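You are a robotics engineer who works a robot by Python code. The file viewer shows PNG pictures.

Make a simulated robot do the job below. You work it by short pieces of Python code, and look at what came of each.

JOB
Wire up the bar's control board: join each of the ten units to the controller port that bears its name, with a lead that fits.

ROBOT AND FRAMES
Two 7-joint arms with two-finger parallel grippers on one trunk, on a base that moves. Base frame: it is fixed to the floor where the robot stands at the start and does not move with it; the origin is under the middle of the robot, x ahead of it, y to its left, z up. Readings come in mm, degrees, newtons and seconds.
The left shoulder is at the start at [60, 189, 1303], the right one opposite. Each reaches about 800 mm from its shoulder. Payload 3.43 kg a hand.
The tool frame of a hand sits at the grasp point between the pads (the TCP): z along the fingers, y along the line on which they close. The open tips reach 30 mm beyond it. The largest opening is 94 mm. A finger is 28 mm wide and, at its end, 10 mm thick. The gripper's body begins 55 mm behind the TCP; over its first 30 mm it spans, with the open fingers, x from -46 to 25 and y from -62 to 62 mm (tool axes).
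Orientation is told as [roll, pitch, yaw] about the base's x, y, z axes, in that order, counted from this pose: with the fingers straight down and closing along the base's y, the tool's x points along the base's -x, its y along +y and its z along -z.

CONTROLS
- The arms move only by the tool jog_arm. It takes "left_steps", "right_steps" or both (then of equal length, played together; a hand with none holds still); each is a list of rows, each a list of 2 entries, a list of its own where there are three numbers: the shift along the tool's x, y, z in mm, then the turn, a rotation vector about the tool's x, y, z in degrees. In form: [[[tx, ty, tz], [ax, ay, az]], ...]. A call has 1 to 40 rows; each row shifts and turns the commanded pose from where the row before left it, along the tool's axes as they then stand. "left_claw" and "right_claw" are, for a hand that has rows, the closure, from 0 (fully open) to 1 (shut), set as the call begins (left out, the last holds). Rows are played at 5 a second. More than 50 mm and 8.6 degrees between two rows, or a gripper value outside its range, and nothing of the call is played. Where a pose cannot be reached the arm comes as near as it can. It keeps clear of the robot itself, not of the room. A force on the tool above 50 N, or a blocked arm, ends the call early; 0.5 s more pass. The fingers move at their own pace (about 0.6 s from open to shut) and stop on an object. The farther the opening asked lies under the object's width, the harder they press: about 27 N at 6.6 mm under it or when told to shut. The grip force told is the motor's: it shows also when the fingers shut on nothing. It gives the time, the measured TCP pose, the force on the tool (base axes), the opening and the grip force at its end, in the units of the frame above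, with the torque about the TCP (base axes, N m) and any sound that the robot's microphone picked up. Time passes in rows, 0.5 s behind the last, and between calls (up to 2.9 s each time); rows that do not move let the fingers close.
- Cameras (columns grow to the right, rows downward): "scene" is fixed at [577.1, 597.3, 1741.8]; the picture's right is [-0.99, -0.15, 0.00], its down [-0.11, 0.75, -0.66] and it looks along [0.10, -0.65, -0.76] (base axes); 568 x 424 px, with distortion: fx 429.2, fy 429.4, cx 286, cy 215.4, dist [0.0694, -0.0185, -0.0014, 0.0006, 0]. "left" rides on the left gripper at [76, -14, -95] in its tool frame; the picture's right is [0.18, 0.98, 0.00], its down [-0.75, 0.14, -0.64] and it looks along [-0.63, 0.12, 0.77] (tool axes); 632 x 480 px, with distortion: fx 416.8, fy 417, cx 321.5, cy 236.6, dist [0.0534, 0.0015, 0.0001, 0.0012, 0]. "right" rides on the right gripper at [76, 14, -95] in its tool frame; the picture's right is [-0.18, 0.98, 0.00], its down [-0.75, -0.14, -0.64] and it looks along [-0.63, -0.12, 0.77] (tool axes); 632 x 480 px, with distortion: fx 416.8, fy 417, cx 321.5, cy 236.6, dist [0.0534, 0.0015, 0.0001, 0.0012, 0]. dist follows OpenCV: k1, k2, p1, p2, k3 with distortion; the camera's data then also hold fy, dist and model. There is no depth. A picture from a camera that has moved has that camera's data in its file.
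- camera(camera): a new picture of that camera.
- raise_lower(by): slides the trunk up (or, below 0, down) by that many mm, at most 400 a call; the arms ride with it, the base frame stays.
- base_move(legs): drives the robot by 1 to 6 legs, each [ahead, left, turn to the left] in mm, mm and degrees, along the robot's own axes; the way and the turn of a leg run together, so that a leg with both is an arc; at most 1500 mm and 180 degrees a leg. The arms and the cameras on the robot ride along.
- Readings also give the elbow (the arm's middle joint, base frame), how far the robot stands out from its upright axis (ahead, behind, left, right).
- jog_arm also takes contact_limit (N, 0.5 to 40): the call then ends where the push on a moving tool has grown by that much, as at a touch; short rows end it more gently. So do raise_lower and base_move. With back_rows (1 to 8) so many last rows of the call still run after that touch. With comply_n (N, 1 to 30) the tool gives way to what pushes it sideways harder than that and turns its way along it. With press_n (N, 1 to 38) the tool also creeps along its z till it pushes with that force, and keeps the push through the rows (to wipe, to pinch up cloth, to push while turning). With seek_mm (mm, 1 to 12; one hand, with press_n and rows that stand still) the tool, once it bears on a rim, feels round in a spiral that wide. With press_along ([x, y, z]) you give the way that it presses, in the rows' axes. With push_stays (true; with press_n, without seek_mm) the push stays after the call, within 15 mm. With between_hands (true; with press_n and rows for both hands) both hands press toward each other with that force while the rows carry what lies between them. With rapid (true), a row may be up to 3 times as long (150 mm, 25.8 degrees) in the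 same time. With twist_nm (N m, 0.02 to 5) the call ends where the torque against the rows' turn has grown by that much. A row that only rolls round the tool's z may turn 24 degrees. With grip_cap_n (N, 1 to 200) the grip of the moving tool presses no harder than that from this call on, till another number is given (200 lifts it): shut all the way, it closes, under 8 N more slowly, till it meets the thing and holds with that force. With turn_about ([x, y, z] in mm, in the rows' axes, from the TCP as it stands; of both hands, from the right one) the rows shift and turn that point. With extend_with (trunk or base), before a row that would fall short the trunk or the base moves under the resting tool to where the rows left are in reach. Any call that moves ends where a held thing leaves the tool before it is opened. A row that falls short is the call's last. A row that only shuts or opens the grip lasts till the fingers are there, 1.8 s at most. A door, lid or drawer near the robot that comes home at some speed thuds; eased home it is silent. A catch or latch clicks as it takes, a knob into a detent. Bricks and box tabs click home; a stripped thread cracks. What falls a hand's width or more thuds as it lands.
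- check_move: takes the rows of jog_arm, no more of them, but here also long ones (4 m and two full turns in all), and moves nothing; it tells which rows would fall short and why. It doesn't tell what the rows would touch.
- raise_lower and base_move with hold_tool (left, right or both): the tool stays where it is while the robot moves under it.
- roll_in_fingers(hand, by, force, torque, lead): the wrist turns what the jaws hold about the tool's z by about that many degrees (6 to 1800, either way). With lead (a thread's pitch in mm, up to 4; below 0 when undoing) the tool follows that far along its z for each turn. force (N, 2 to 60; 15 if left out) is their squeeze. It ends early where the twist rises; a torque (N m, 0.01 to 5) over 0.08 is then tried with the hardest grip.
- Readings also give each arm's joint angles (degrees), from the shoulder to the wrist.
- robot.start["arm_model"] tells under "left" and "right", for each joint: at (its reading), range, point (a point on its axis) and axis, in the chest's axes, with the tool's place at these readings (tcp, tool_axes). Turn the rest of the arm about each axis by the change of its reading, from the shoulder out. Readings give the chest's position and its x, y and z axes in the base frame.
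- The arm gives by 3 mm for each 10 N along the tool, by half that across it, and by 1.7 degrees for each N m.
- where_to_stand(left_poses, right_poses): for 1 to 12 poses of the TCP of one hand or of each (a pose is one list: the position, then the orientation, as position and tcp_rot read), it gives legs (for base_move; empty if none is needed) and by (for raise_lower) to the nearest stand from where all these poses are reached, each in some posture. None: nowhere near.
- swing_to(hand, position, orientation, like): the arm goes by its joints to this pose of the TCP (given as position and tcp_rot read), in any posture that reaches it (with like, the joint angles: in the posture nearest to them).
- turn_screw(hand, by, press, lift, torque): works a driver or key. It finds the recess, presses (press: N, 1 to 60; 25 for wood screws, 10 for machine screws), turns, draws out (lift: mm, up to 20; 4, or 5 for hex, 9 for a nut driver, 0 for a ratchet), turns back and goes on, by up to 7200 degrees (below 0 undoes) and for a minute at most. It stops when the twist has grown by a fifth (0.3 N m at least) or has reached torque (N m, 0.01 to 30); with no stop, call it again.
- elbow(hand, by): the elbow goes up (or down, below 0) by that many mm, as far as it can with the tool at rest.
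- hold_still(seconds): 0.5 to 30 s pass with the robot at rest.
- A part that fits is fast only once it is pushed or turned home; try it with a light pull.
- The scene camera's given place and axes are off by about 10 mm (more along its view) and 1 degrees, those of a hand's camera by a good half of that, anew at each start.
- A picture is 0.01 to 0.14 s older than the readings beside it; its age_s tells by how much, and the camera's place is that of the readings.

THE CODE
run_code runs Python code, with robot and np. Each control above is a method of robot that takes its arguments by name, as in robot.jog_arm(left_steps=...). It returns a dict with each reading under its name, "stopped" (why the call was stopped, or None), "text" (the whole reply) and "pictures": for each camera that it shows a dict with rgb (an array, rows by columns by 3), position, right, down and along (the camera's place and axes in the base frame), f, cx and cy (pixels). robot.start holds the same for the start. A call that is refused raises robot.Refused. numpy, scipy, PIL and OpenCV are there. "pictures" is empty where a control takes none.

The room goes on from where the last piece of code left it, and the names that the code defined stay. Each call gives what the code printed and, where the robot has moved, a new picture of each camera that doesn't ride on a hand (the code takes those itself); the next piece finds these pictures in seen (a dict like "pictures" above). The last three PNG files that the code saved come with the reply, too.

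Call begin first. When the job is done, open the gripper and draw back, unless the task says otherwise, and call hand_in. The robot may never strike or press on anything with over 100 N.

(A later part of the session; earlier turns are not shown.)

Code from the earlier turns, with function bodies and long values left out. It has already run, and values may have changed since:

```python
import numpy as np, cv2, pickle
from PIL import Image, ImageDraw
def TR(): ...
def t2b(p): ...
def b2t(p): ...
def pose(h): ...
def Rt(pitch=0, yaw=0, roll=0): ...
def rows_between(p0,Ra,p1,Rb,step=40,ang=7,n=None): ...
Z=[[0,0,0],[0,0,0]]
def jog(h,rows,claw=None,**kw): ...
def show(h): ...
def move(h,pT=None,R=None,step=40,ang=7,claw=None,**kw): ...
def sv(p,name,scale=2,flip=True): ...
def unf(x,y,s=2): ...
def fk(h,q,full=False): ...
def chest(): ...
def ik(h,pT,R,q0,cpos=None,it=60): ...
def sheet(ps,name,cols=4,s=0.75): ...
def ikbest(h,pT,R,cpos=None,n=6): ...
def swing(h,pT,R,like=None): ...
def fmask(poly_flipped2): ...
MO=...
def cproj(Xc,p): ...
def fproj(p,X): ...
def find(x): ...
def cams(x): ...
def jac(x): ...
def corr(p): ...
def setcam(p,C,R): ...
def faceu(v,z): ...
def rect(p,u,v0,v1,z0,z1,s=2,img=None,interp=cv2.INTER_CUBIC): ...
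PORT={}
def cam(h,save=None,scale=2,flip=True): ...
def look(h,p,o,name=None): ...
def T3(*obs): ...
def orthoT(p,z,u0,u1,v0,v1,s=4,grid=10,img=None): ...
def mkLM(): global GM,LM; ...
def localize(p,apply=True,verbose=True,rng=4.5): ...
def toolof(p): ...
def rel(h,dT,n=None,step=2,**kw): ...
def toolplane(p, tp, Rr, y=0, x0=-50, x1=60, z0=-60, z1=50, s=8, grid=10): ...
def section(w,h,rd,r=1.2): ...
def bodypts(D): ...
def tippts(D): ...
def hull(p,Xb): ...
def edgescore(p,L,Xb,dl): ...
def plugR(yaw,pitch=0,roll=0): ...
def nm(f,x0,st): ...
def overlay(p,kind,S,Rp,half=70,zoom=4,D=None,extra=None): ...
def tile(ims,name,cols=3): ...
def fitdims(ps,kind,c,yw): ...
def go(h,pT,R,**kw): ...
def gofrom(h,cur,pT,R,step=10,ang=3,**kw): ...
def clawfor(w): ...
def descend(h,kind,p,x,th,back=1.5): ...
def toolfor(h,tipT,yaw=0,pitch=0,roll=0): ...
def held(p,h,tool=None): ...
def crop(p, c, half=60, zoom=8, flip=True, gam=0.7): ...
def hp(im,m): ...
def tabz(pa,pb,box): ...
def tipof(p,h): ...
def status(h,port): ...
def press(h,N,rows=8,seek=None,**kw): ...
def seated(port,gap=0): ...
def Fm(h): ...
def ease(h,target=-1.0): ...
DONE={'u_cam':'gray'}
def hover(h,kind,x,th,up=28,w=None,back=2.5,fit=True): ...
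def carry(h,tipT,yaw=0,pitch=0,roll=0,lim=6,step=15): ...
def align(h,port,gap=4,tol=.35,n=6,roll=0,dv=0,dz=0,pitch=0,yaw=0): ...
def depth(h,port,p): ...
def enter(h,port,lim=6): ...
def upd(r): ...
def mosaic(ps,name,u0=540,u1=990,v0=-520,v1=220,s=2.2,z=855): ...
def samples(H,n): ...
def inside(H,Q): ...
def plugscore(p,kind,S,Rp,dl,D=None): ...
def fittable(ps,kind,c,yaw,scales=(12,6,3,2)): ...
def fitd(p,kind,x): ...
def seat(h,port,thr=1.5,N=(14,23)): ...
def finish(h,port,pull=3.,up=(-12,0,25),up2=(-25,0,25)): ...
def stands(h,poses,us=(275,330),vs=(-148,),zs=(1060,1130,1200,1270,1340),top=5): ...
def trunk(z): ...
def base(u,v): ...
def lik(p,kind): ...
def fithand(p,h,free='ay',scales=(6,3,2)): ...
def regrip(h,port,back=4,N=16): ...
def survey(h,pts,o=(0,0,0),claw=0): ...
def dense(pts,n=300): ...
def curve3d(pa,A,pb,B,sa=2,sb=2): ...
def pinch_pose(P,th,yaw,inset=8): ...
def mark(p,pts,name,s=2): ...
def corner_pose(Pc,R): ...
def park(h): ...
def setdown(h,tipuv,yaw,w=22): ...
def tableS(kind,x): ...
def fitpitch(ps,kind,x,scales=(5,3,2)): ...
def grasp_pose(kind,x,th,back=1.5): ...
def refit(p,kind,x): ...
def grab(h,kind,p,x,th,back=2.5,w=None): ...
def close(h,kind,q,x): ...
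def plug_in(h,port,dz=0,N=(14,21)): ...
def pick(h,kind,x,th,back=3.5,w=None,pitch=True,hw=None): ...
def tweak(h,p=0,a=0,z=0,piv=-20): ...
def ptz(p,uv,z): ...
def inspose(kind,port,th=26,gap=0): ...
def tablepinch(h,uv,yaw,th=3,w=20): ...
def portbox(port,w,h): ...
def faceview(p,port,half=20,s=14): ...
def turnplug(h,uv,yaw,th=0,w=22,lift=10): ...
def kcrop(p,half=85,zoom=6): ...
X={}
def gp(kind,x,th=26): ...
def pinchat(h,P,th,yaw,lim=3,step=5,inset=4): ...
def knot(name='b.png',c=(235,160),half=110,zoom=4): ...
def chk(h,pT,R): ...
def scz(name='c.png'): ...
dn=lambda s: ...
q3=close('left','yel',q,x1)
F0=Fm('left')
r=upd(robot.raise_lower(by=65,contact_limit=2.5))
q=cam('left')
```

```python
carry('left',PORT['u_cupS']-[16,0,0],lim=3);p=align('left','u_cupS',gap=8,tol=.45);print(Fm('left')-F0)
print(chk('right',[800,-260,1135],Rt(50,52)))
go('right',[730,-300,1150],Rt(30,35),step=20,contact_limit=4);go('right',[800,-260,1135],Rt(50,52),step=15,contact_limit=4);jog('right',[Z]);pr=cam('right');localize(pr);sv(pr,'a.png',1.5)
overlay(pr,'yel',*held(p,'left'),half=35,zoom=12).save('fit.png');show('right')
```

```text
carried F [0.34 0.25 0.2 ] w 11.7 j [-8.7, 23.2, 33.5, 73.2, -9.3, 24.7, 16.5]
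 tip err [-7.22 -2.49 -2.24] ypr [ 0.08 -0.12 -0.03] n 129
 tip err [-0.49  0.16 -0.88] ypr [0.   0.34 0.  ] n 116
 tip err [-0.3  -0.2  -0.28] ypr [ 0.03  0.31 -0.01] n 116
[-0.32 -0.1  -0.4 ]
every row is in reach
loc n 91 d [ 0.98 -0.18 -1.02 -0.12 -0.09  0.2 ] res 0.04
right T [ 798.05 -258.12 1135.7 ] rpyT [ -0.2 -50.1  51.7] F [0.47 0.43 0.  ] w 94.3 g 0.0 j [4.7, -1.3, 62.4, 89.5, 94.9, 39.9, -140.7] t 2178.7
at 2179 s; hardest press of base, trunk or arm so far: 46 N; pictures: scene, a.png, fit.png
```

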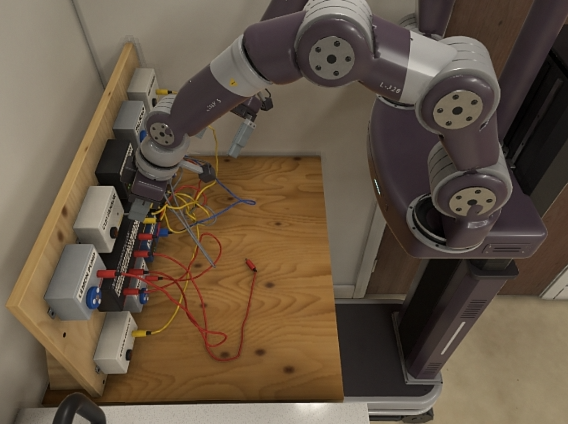

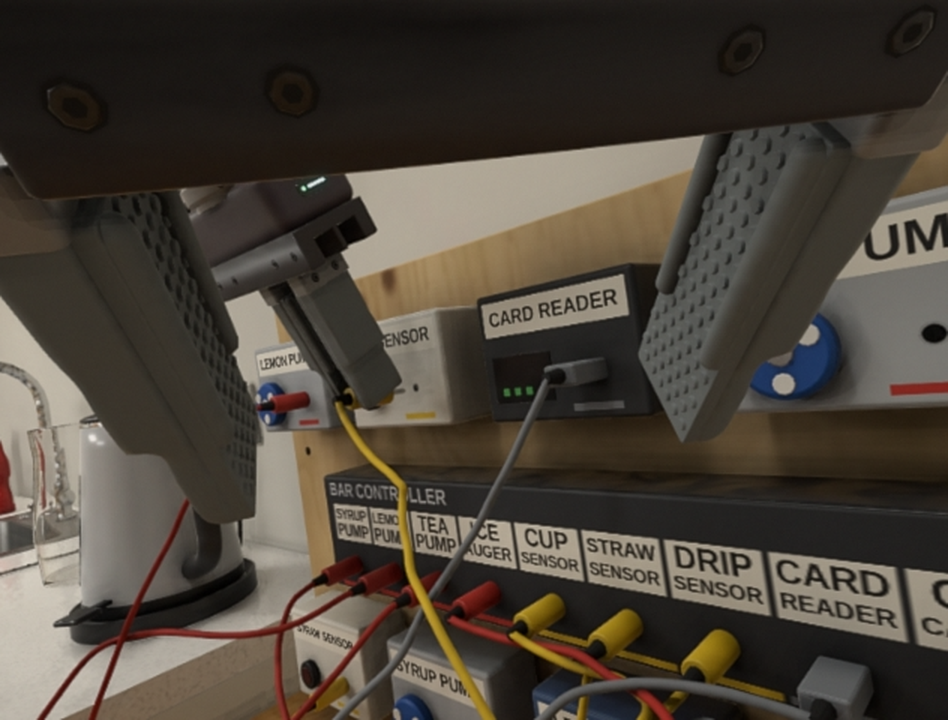

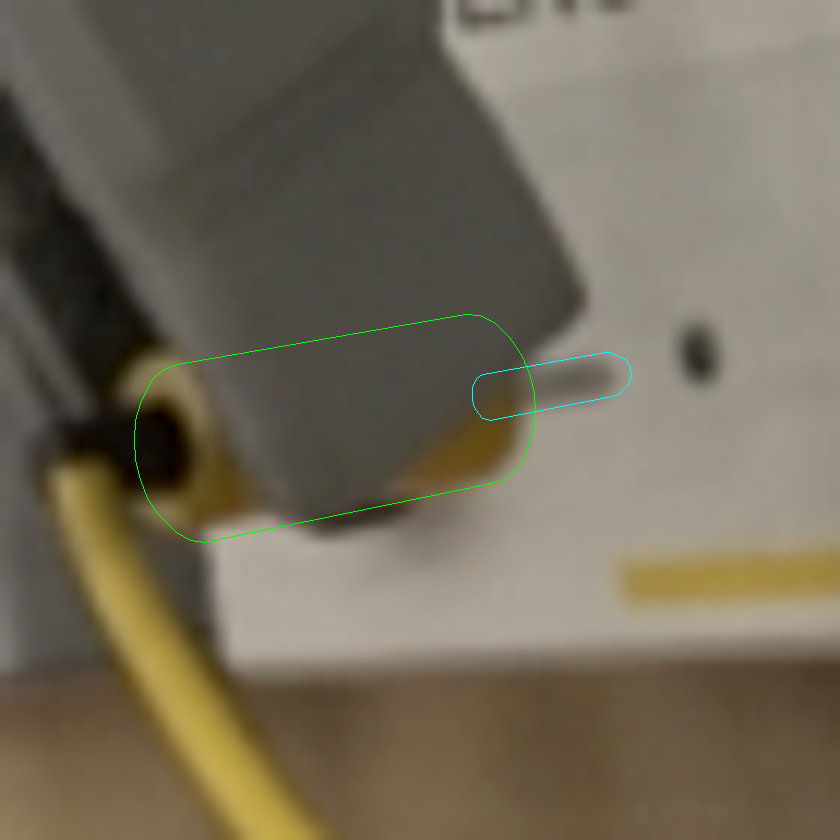

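```python
tweak('left',p=-1.8,a=-1.7,piv=10)
im0=overlay(pr,'yel',*held(p,'left'),half=35,zoom=8)
p=align('left','u_cupS',tol=.35)
ok=seat('left','u_cupS',N=(12,16));print(ok)
pr=cam('right');localize(pr,verbose=False);tile([im0,overlay(pr,'yel',*seated('u_cupS'),half=35,zoom=8)],'fit.png')
```

```text
tip err [-6.19 -0.25 -0.13] ypr [ 0.03 -1.49 -0.01] n 116
 tip err [-1.02 -0.05  1.07] ypr [-0.01 -0.12  0.32] n 90
 tip err [ 0.36 -0.21 -0.06] ypr [ 0.06 -0.03  0.24] n 101
 tip-port [ 7.66 -0.06  0.31] ypr [ 0.11 -0.03  0.23] n 88 F [-0.92 -0.06 -0.4 ] w 11.7
 press 12 ['hardest press of base, trunk or arm so far: 46 N']
 tip-port [ 9.17 -0.05  0.23] ypr [-0.02 -0.64  0.26] n 90 F [-10.4   -1.09   0.7 ] w 11.7
  [sound] 2188.2 heard: snap
 press 16 ['heard: snap', 'hardest press of base, trunk or arm so far: 46 N']
 tip-port [12.59 -0.05  0.17] ypr [-0.08 -0.82  0.28] n 86 F [-14.39  -1.37   0.3 ] w 11.7
 torque [-0.08, 0.34, -0.06]
False
at 2188 s; hardest press of base, trunk or arm so far: 46 N; pictures: scene, seat.png, fit.png
```

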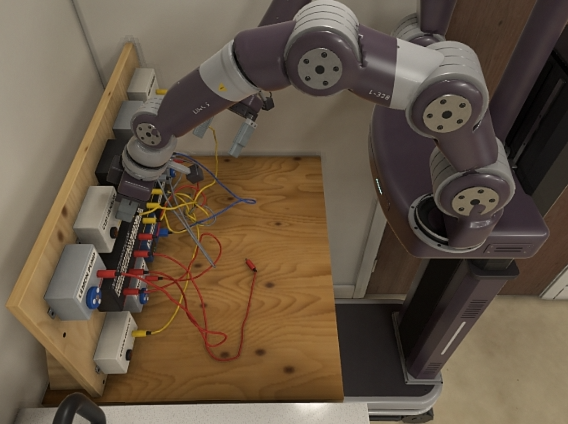

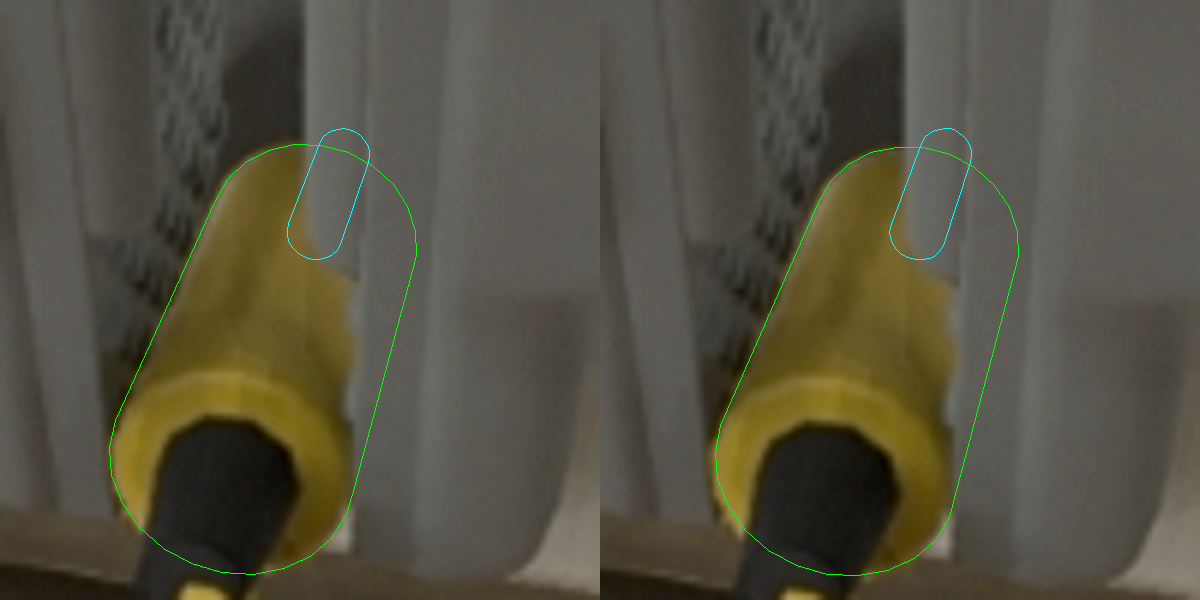

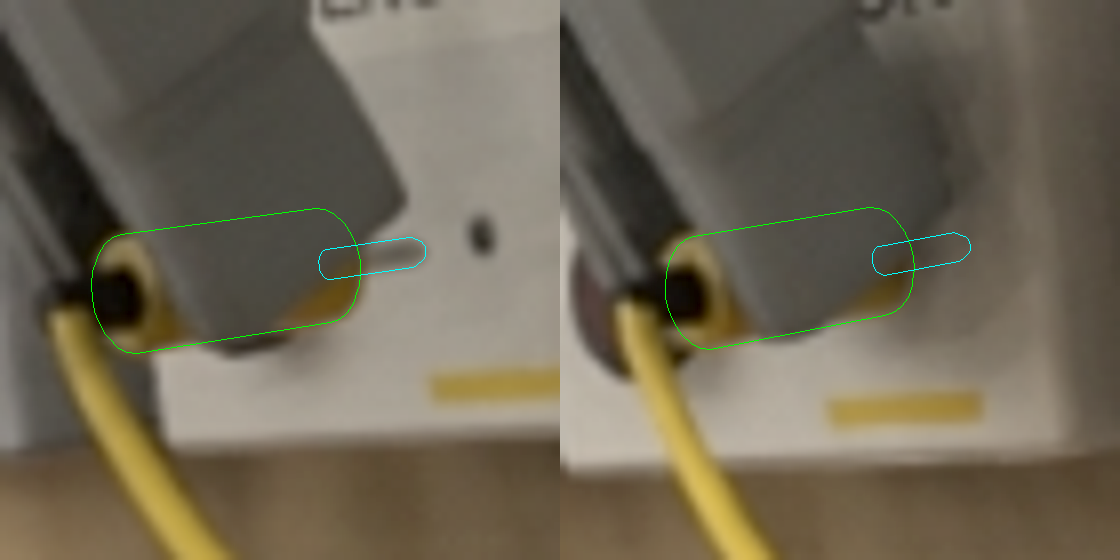

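```python
p=regrip('left','u_cupS',back=6,N=18)
p=finish('left','u_cupS')
pr=cam('right');localize(pr,verbose=False);overlay(pr,'yel',*seated('u_cupS',0),half=35,zoom=10).save('a.png')
```

```text
tip-port [12.61 -0.06  0.21] ypr [-0.03 -0.27  0.34] n 83 F [-0.33  0.46 -1.8 ] w 11.7
 moved back 30.1
 press 18 ['hardest press of base, trunk or arm so far: 46 N']
 tip-port [13.7  -0.09 -0.01] ypr [-0.06 -1.38  0.46] n 94 F [-17.22   1.21   0.6 ] w 11.3
 further 1.09
 tip-port [13.64 -0.    0.41] ypr [-0.18 -0.05 -0.05] n 94 F [-0.13 -0.79  0.2 ] w 11.3
 tip-port [13.63 -0.01  0.49] ypr [-0.18  0.1  -0.08] n 91 F [ 2.08 -1.55  0.8 ] w 11.3
 tip-port [13.63  0.01  0.43] ypr [-0.04 -0.13  0.03] n 94 F [-5.36  0.65  0.9 ] w 11.3
at 2209 s; hardest press of base, trunk or arm so far: 46 N; pictures: scene, h.png, fit.png, a.png
```

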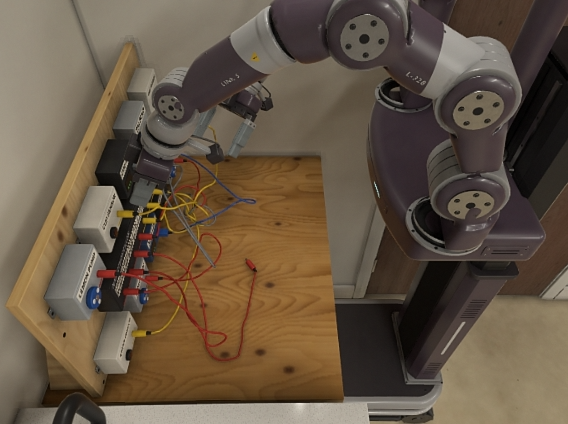

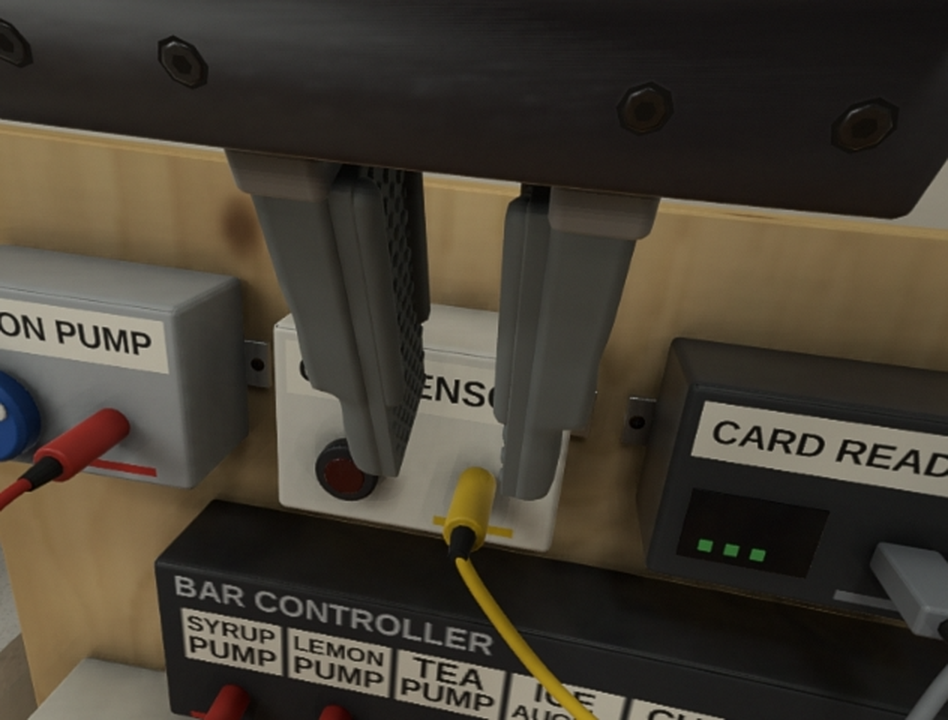

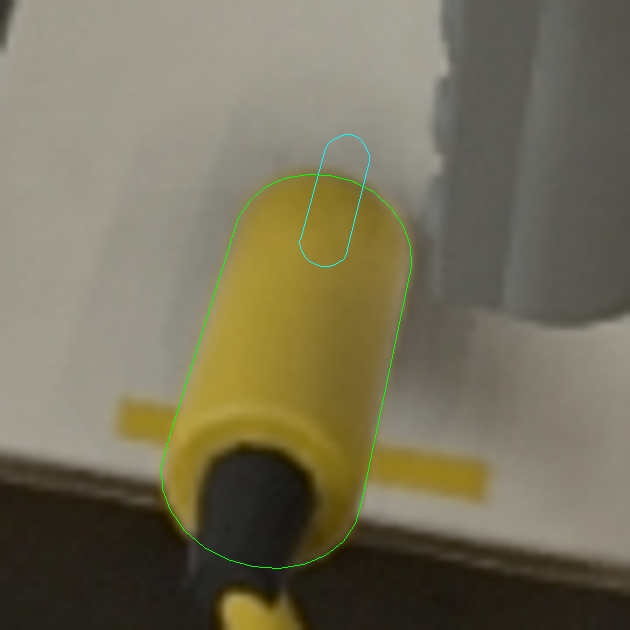

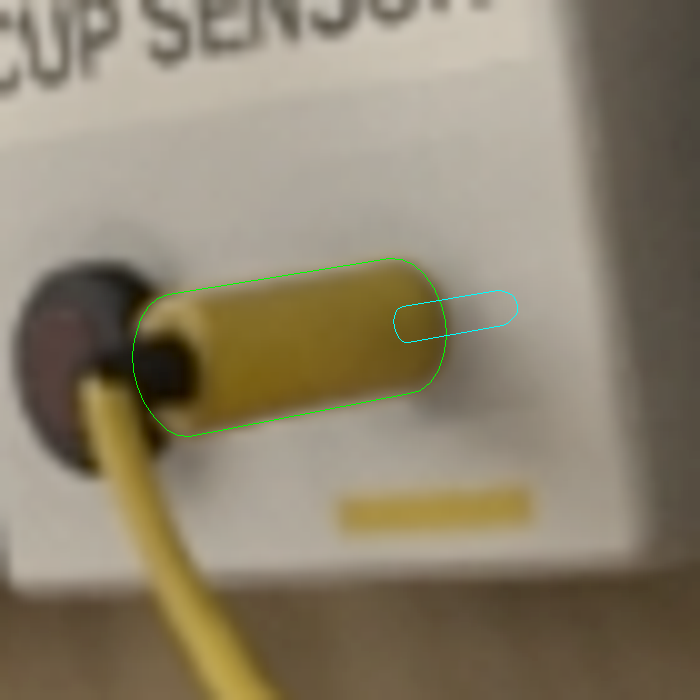

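```python
go('right',[730,-300,1150],Rt(30,35),step=15);go('right',[670,-370,1150],Rt(5,5),step=20)
go('left',[780,0,1190],Rt(15),step=25);go('left',[650,170,1200],Rt(5,20),claw=0);trunk(1220)
go('right',[690,-140,1030],Rt(0,5));jog('right',[Z]);p=cam('right');sv(p,'h.png',1.5)
X['R3a'],s=fittable([p],'red',X['R3a'][:2],X['R3a'][2]);print(X['R3a'],s)
stands('right',gp('red',X['R3a']),us=(327,),vs=(-164,),zs=(1160,1220,1260,1300))
g,R=grasp_pose('red',X['R3a'],26,3.5);print(chk('right',g+[0,0,70],R),'|',chk('right',g,R))
```

```text
[ 736.81 -103.62  -55.21] 0.8063595603137909
11 (327, -164, 1300) [-49.  64.  47.  40. -38.  44. 135.] [-49.  53.  47.  49. -38.  44. 135.]
10 (327, -164, 1260) [-49.  55.  47.  47. -38.  44. 135.] [-49.  47.  46.  56. -37.  45. 134.]
8 (327, -164, 1220) [-49.  48.  46.  54. -37.  45. 134.] [-49.  41.  43.  62. -36.  47. 132.]
5 (327, -164, 1160) [-49.  39.  43.  64. -35.  47. 132.] [-49.  34.  39.  70. -34.  50. 129.]
every row is in reach | every row is in reach
at 2221 s; hardest press of base, trunk or arm so far: 46 N; pictures: scene, h.png
```

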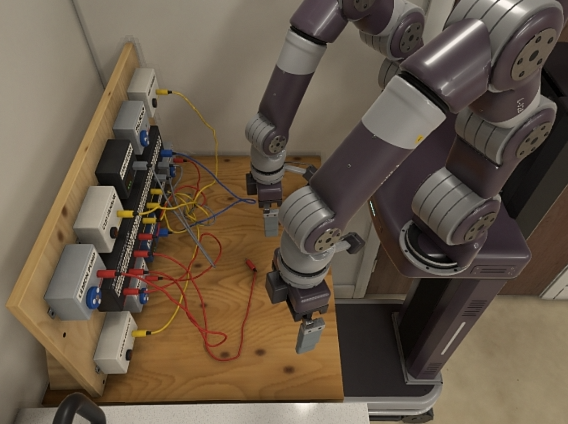

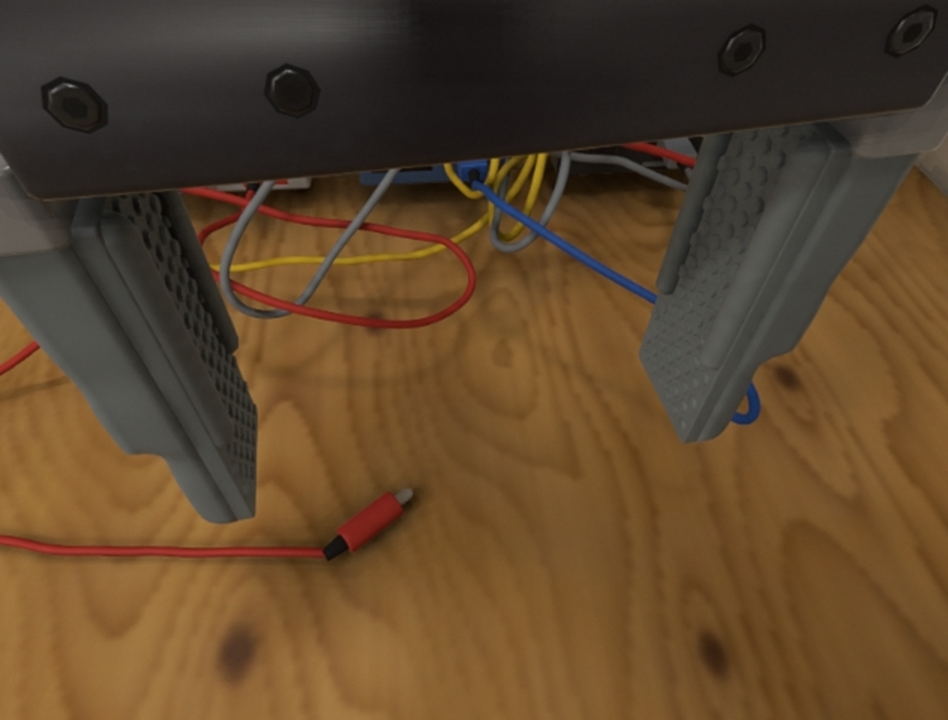

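```python
go('left',[630,200,1170],Rt(5,25));trunk(1250)
go('right',g+[-5,0,75],R,claw=clawfor(28),step=20,ang=5,contact_limit=5);jog('right',[Z]);p=cam('right');x,s=fittable([p],'red',X['R3a'][:2],X['R3a'][2]);print(x,s)
q3=pick('right','red',x,26,hw=28)
if q3 is not None: sv(q3,'h.png',1.5)
```

```text
[ 739.41 -104.47  -54.64] 0.7920414641988132
fit [ 741.12 -104.56  -54.57] 0.76 [ 741.09 -104.51  -54.55   -0.25] 0.76 [-49.8, 61.5, 14.9, 79.0, -42.2, 39.2, 141.0]
 fit2 [ 740.07 -103.15  -54.6 ] 0.71
 touch True [730.54 -92.45 883.01] want [730.77 -91.45 882.9 ] read z 883.0
 at touch [ 739.33 -104.78  -54.63] 0.6 dz -0.2 S [-14.77   0.25  36.75] pitch fit (array([ 739.32, -104.73,  -54.59,   -0.24]), 0.61)
 width 11.5 26.9 theta 26.1 corner ahead of shoulder -3.7
 F [-0.62 -0.1   0.8 ] 11.5 in hand ({'a': np.float64(-0.31), 'y': np.float64(0.25), 'p': np.float64(-0.73)}, 0.45)
at 2237 s; hardest press of base, trunk or arm so far: 46 N; pictures: scene, fit.png, h.png
```

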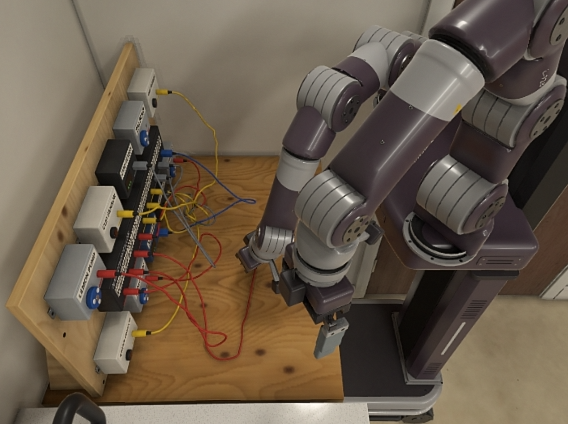

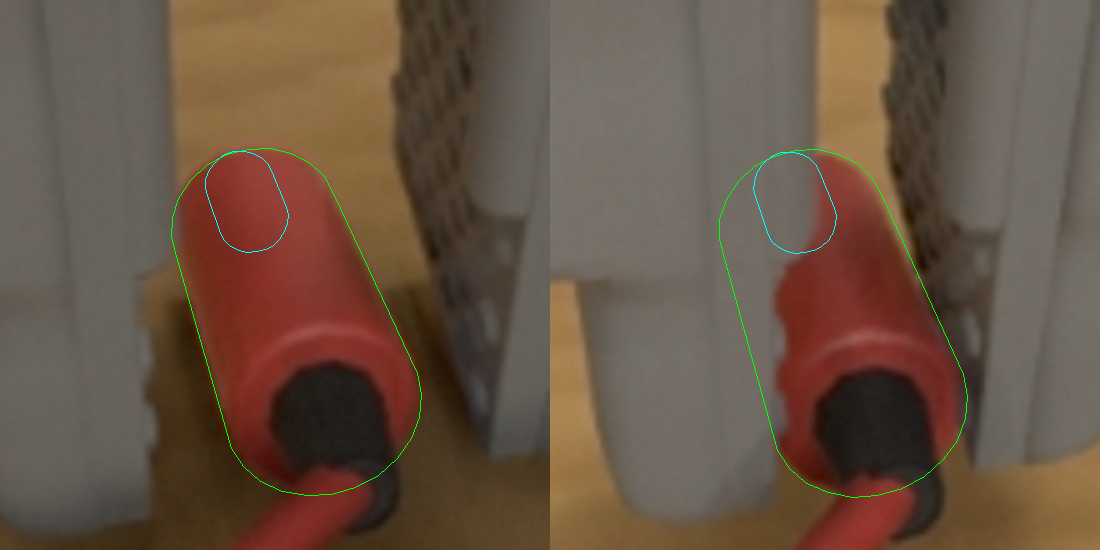

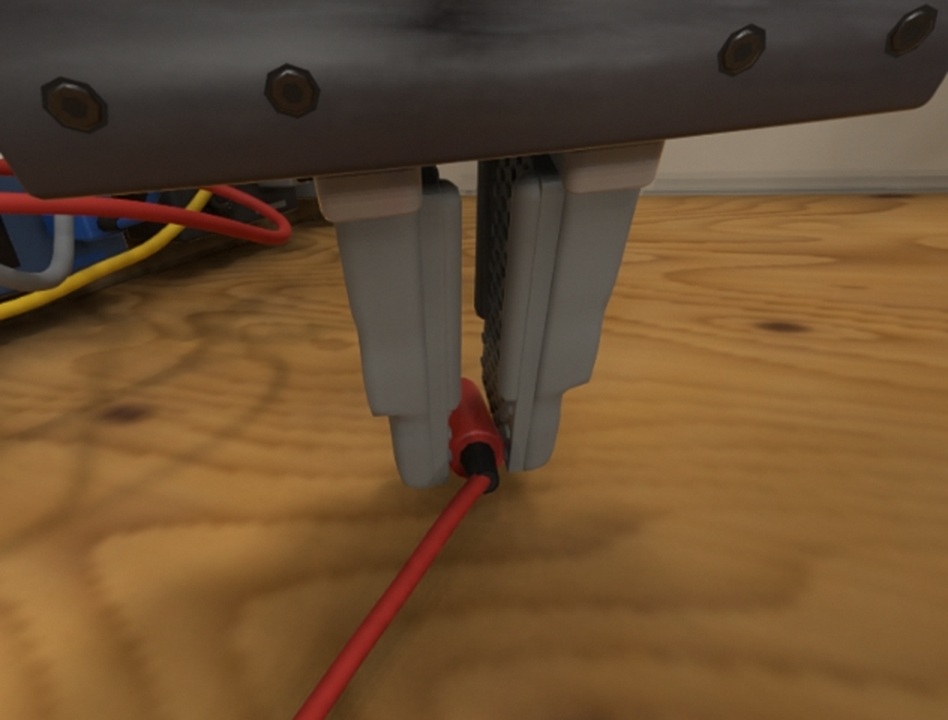

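```python
F0=Fm('right')
carry('right',[745,-130,980],-40,-8,lim=3)
carry('right',[790,-200,1110],-15,-14,lim=3)
carry('right',[880,-295,1125],0,-8,lim=3)
carry('right',PORT['u_tea']-[16,0,0],lim=3);print(Fm('right')-F0)
p=align('right','u_tea',tol=.4)
tile([overlay(q3,'red',*held(q3,'right'),half=45,zoom=7),overlay(p,'red',*held(p,'right'),half=45,zoom=7)],'fit.png');sv(p,'h.png',1.5);print(fithand(p,'right','ayp')[1:])
```

```text
carried F [-0.2   0.03 -0.4 ] w 11.5 j [-45.2, 38.8, 16.0, 98.9, -38.2, 29.8, 119.1]
 carried F [-0.03  1.12 -0.2 ] w 11.5 j [-27.6, 22.7, 5.5, 108.6, -14.2, 35.4, 53.4]
 carried F [-0.12  0.53 -0.3 ] w 11.5 j [-8.5, 25.8, 4.3, 103.3, -5.3, 28.7, 12.5]
 carried F [0.  0.  0.3] w 11.5 j [-6.1, 34.1, 3.9, 93.3, -6.1, 22.6, 11.0]
[-0.15  0.19 -0.25]
 tip err [-12.73  -0.11   1.32] ypr [0.   0.15 0.18] n 91
 tip err [ 0.06  0.24 -0.63] ypr [ 0.08 -0.01  0.12] n 79
 tip err [ 0.72 -0.03 -0.67] ypr [ 0.06 -0.02  0.12] n 78
 tip err [0.21 0.38 0.32] ypr [0.03 0.02 0.13] n 78
({'a': np.float64(-0.74), 'y': np.float64(0.43), 'p': np.float64(-2.0)}, 0.39)
at 2262 s; hardest press of base, trunk or arm so far: 46 N; pictures: scene, fit.png, h.png
```

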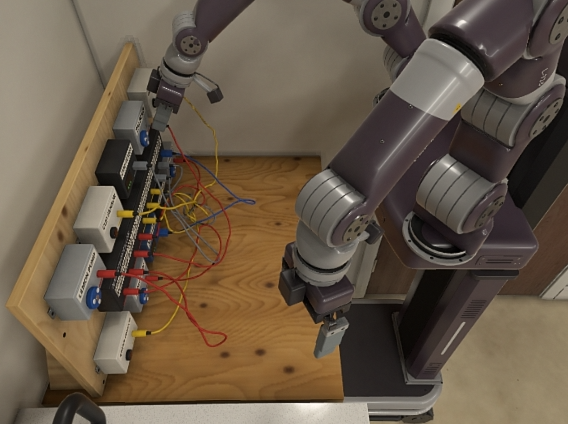

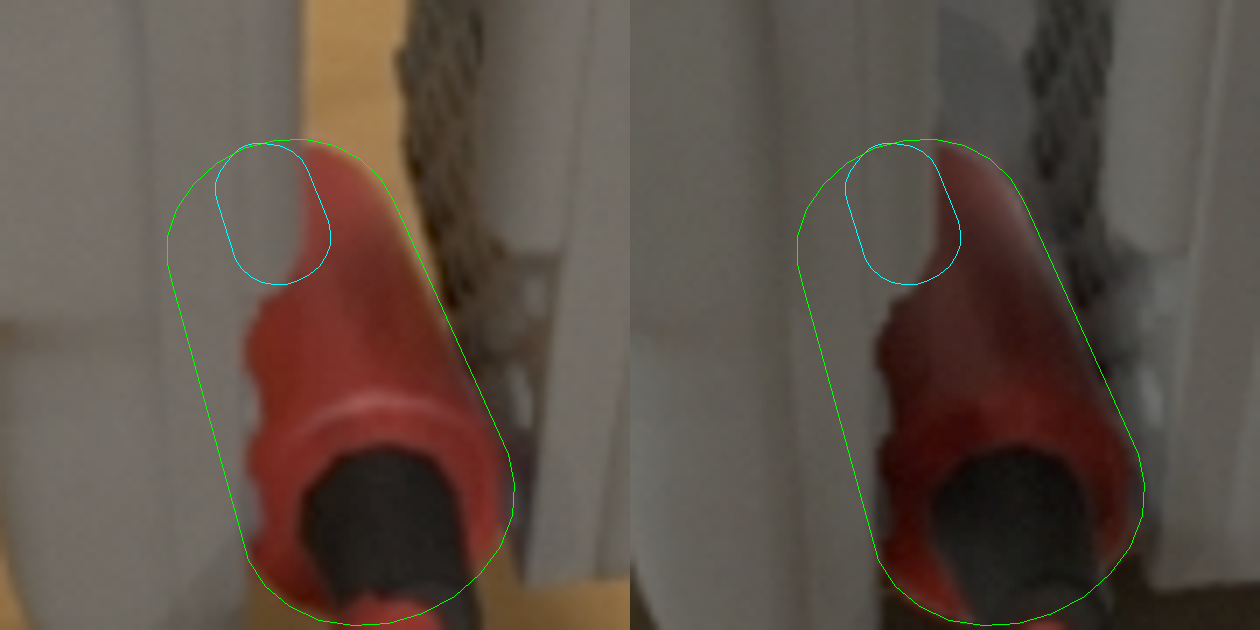

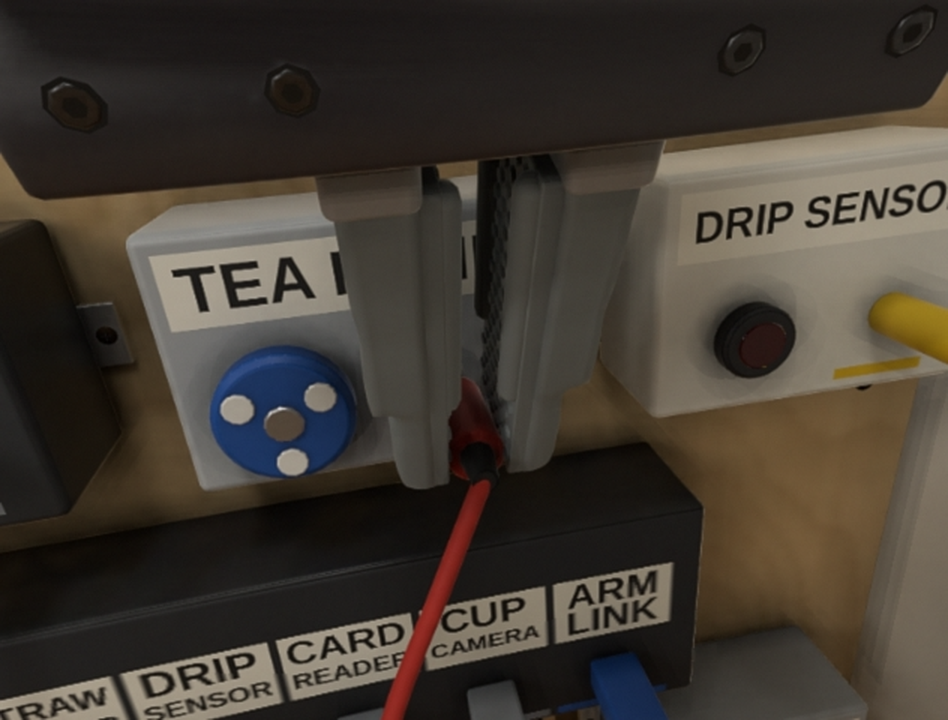

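```python
ok=seat('right','u_tea',N=(14,21));print(ok)
if ok: p=finish('right','u_tea')
```

```text
tip-port [ 3.58 -0.07  0.42] ypr [-0.03 -0.6   0.07] n 75 F [-0.69  1.42 -0.7 ] w 11.5
  [sound] 2267.4 heard: snap
 press 14 ['heard: snap', 'hardest press of base, trunk or arm so far: 46 N']
 tip-port [ 7.55 -0.09  0.35] ypr [-0.04 -0.62  0.06] n 66 F [-9.69  0.83  2.2 ] w 11.5
 press 21 ['hardest press of base, trunk or arm so far: 46 N']
 tip-port [ 9.34 -0.15  0.01] ypr [-0.04 -1.32  0.04] n 67 F [-20.88   1.79   2.  ] w 11.5
 torque [-0.06, 0.45, 0.01]
True
 tip-port [ 9.34 -0.16  0.02] ypr [-0.09 -0.12  0.03] n 61 F [-1.07  0.27  2.3 ] w 11.5
 tip-port [ 9.3  -0.17  0.03] ypr [-0.06  0.08  0.04] n 63 F [2.13 0.67 2.4 ] w 11.5
 tip-port [ 9.35 -0.16 -0.01] ypr [-0.08 -0.26  0.03] n 63 F [-6.98  1.31  3.5 ] w 11.5
at 2283 s; hardest press of base, trunk or arm so far: 46 N; pictures: scene, seat.png, h.png, fit.png
```

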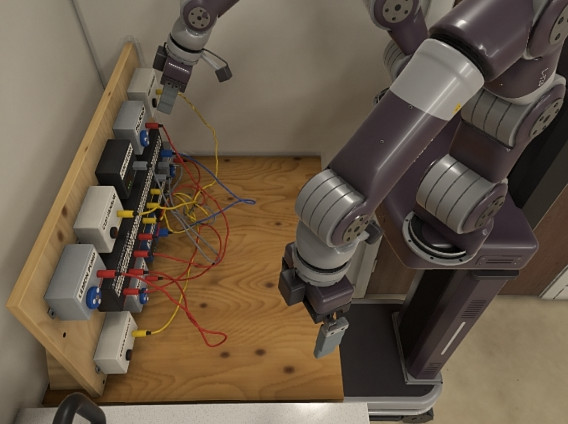

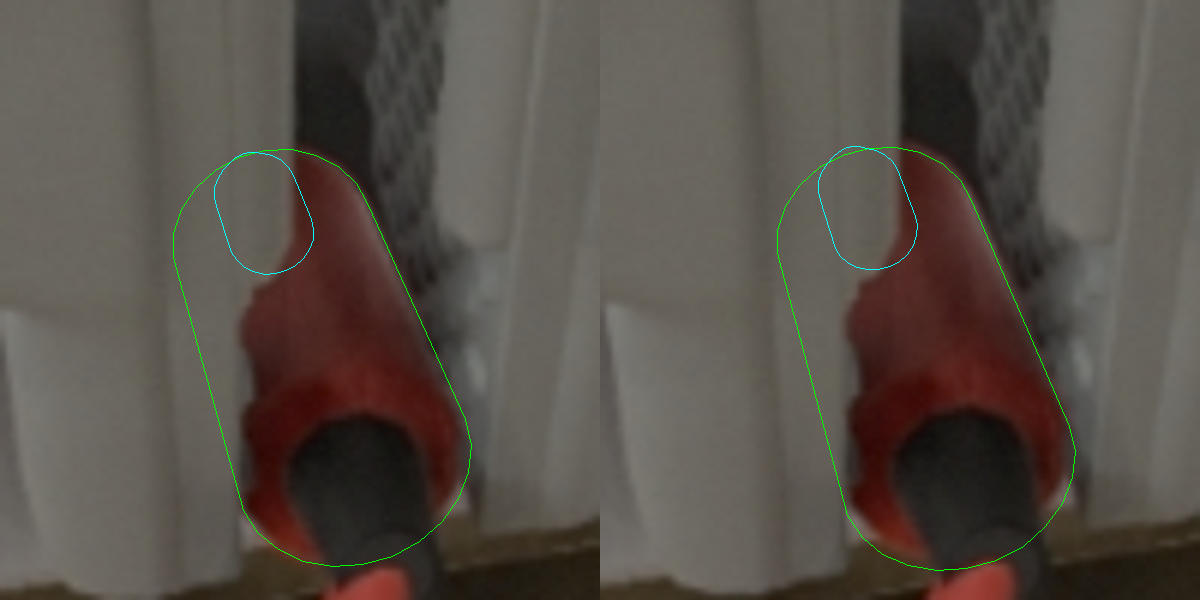

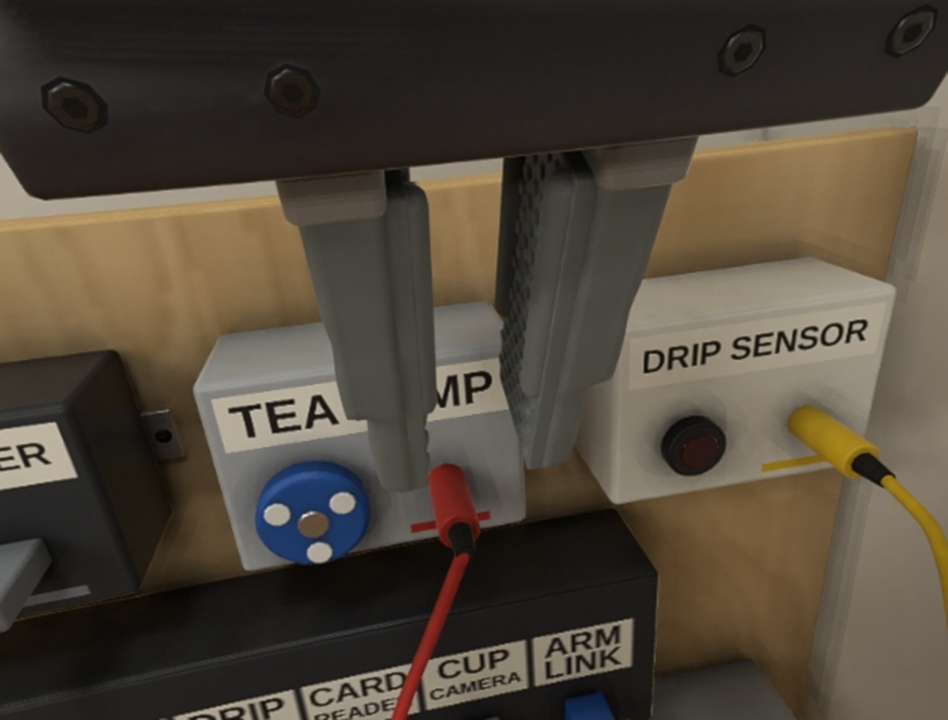

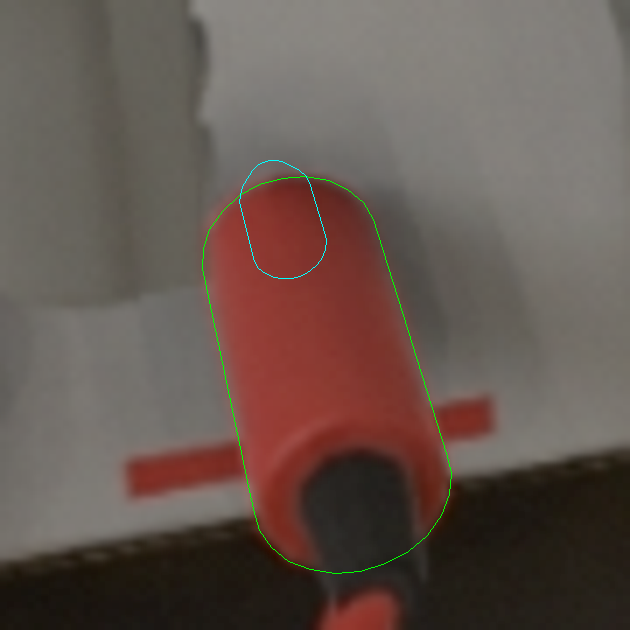

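```python
go('right',[790,-300,1200],Rt(18),step=25,claw=0)
V=[]
def shot(h,pt,o):
    go(h,pt,Rt(*o),claw=0,step=25,contact_limit=None) if False else go(h,pt,Rt(*o),claw=0,step=25)
    jog(h,[Z]);p=cam(h);ok=localize(p,verbose=False);print(h,pt,p.get('loc'));V.append(p);return p
shot('right',[790,-290,1150],(22,-18));shot('right',[790,-330,1130],(14,18));shot('right',[730,-330,1050],(10,-8))
go('right',[660,-380,1130],Rt(5,0))
shot('left',[730,20,1160],(22,10));shot('left',[780,-40,1150],(20,-20));shot('left',[770,-90,1140],(16,20));shot('left',[710,-20,1050],(12,8));shot('left',[700,-120,1050],(12,-15))
go('left',[650,120,1130],Rt(5,15))
print(len(DONE),sorted(set(PORT)-set(DONE)))
sv(V[2],'a.png',2);sv(V[6],'b.png',2);sv(V[7],'c.png',2)
```

```text
right [790, -290, 1150] 75
right [790, -330, 1130] 95
right [730, -330, 1050] 18
left [730, 20, 1160] 54
left [780, -40, 1150] 81
left [770, -90, 1140] 94
left [710, -20, 1050] None
left [700, -120, 1050] None
20 []
at 2305 s; hardest press of base, trunk or arm so far: 46 N; pictures: scene, a.png, b.png, c.png
```

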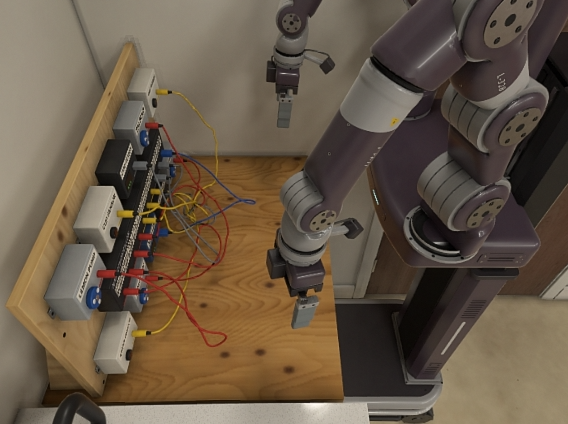

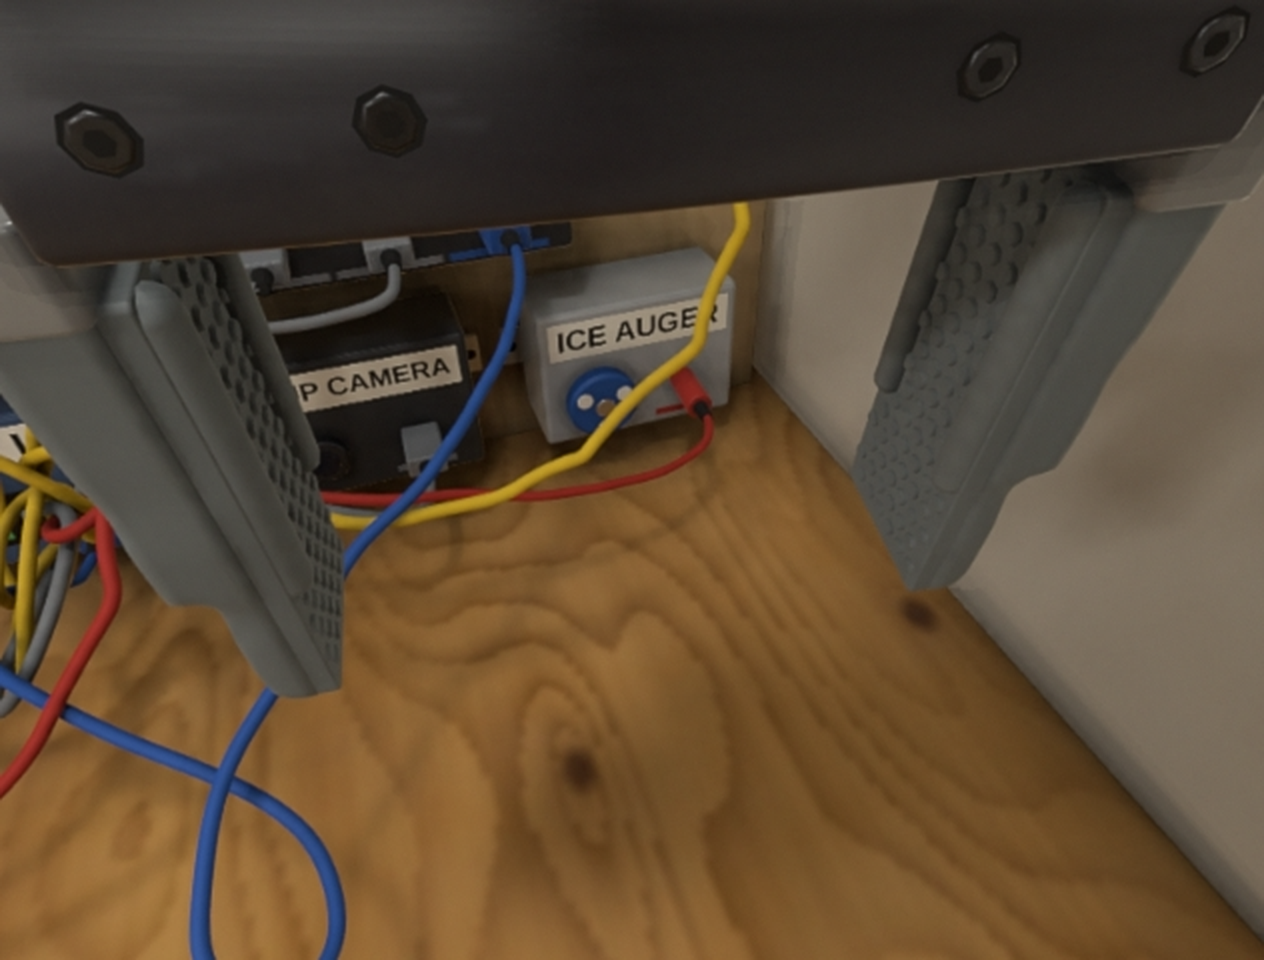

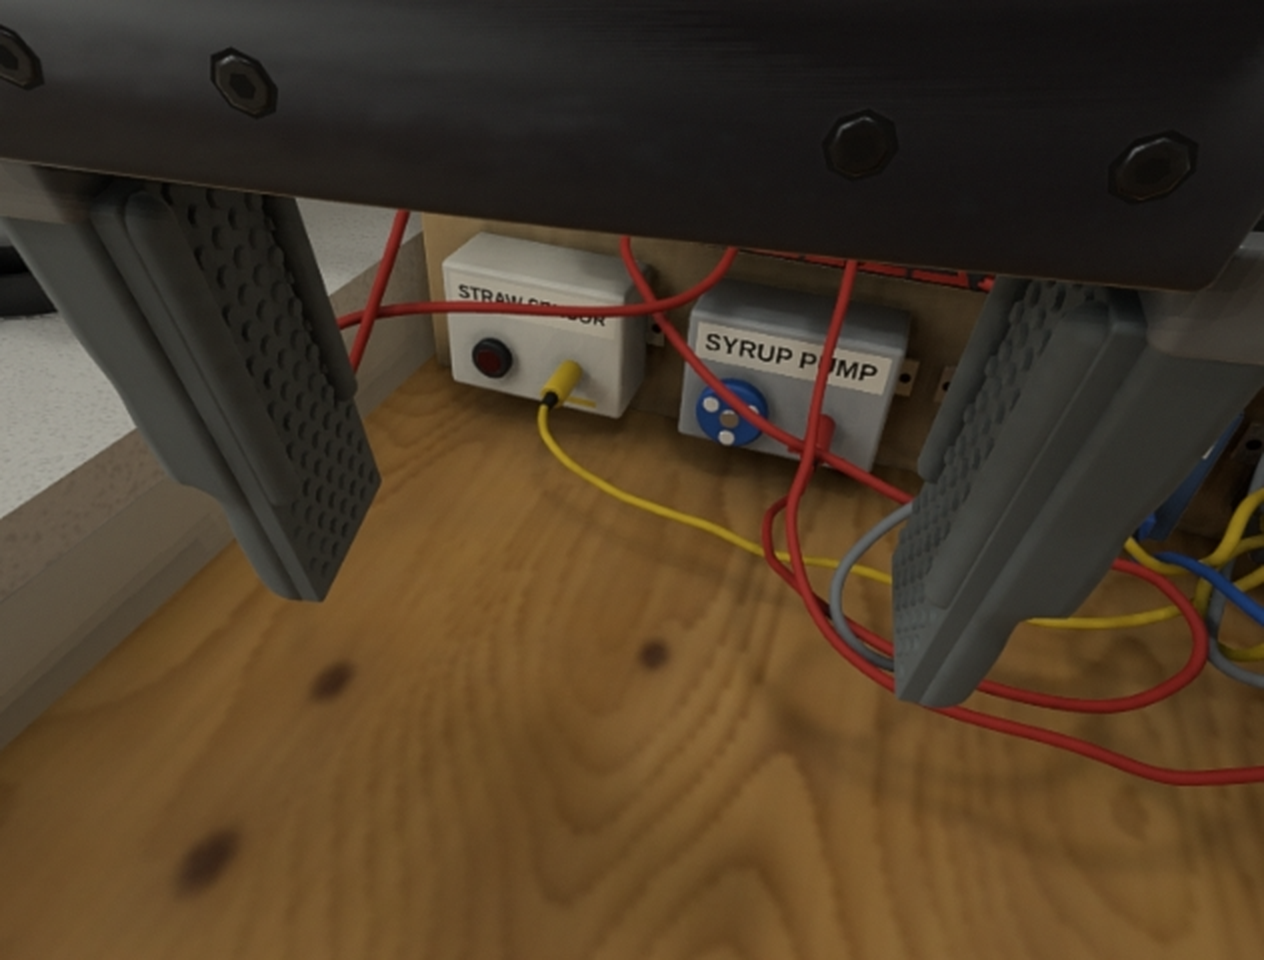

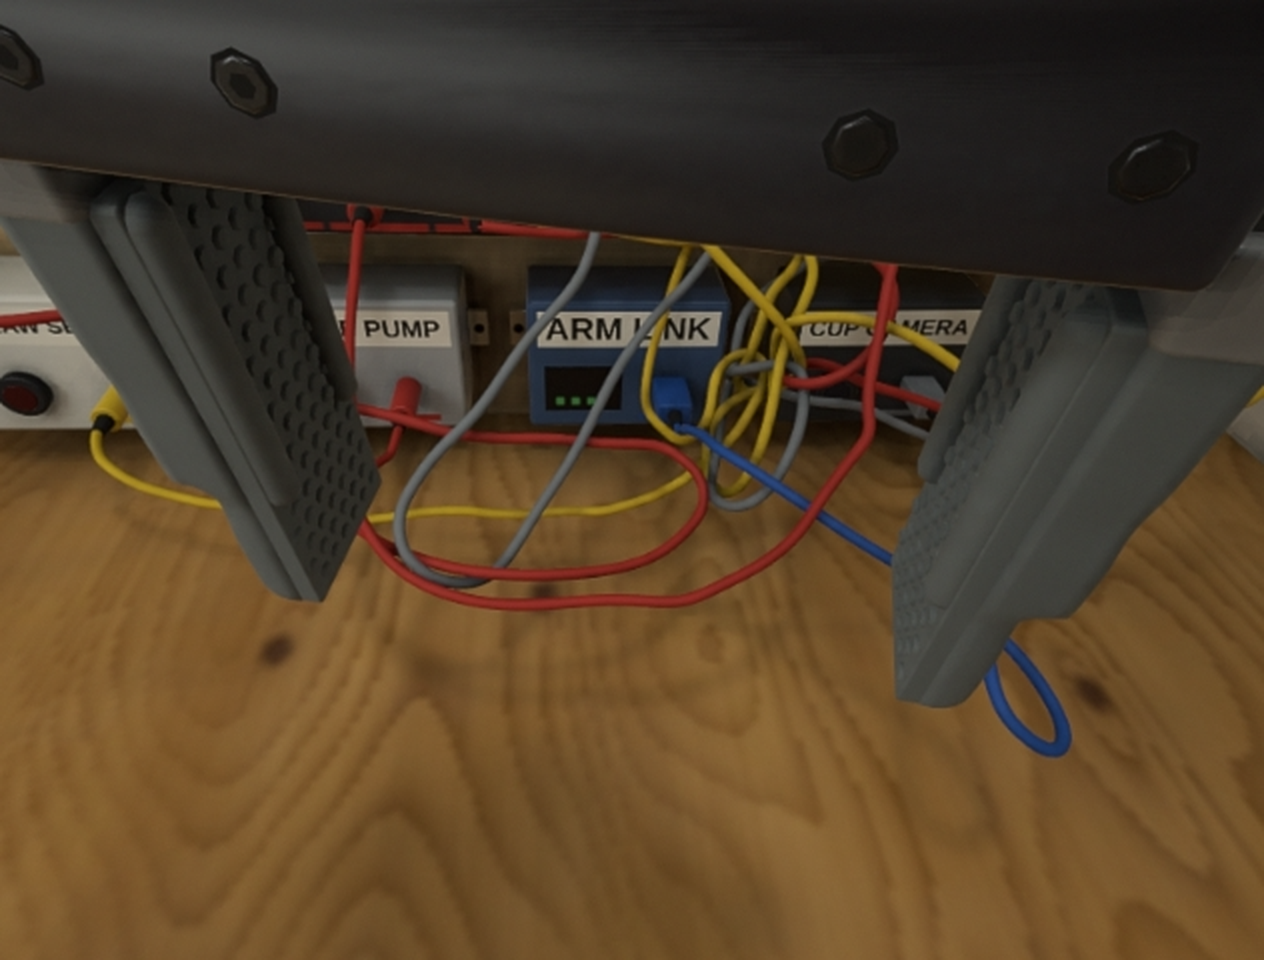

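```python
def views(port):
    o=[]
    for i,p in enumerate(V):
        if not p.get('loc'): continue
        pts=np.array([t2b(PORT[port]-[d,0,0]) for d in(0,15,30)]);uv=fproj(p,pts)
        if (uv[:,0]<25).any() or (uv[:,0]>607).any() or (uv[:,1]<25).any() or (uv[:,1]>455).any(): continue
        m=MO[p['name']]
        if min(m[int(v)-6:int(v)+7,int(u)-6:int(u)+7].min() for u,v in uv)<250: continue
        o.append((np.linalg.norm(uv[0]-uv[2]),i))
    return [i for _,i in sorted(o,reverse=True)]
def board(ports,name,k=0):
    ims=[]
    for port in ports:
        vs=views(port)
        if not vs: print('no view',port);continue
        i=vs[min(k,len(vs)-1)];I=overlay(V[i],DONE[port],*seated(port,0),half=27,zoom=6);ImageDraw.Draw(I).text((5,5),'%s v%d'%(port,i),fill=(255,255,255));ims.append(I)
    W=ims[0].size[0];S=Image.new('RGB',(W*5,W*((len(ims)+4)//5)))
    for j,I in enumerate(ims): S.paste(I,(W*(j%5),W*(j//5)))
    S.save(name)
board([k for k in PORT if k[0]=='c'],'a.png');board([k for k in PORT if k[0]=='u'],'b.png')
```

```text
at 2305 s; hardest press of base, trunk or arm so far: 46 N; pictures: a.png, b.png
```

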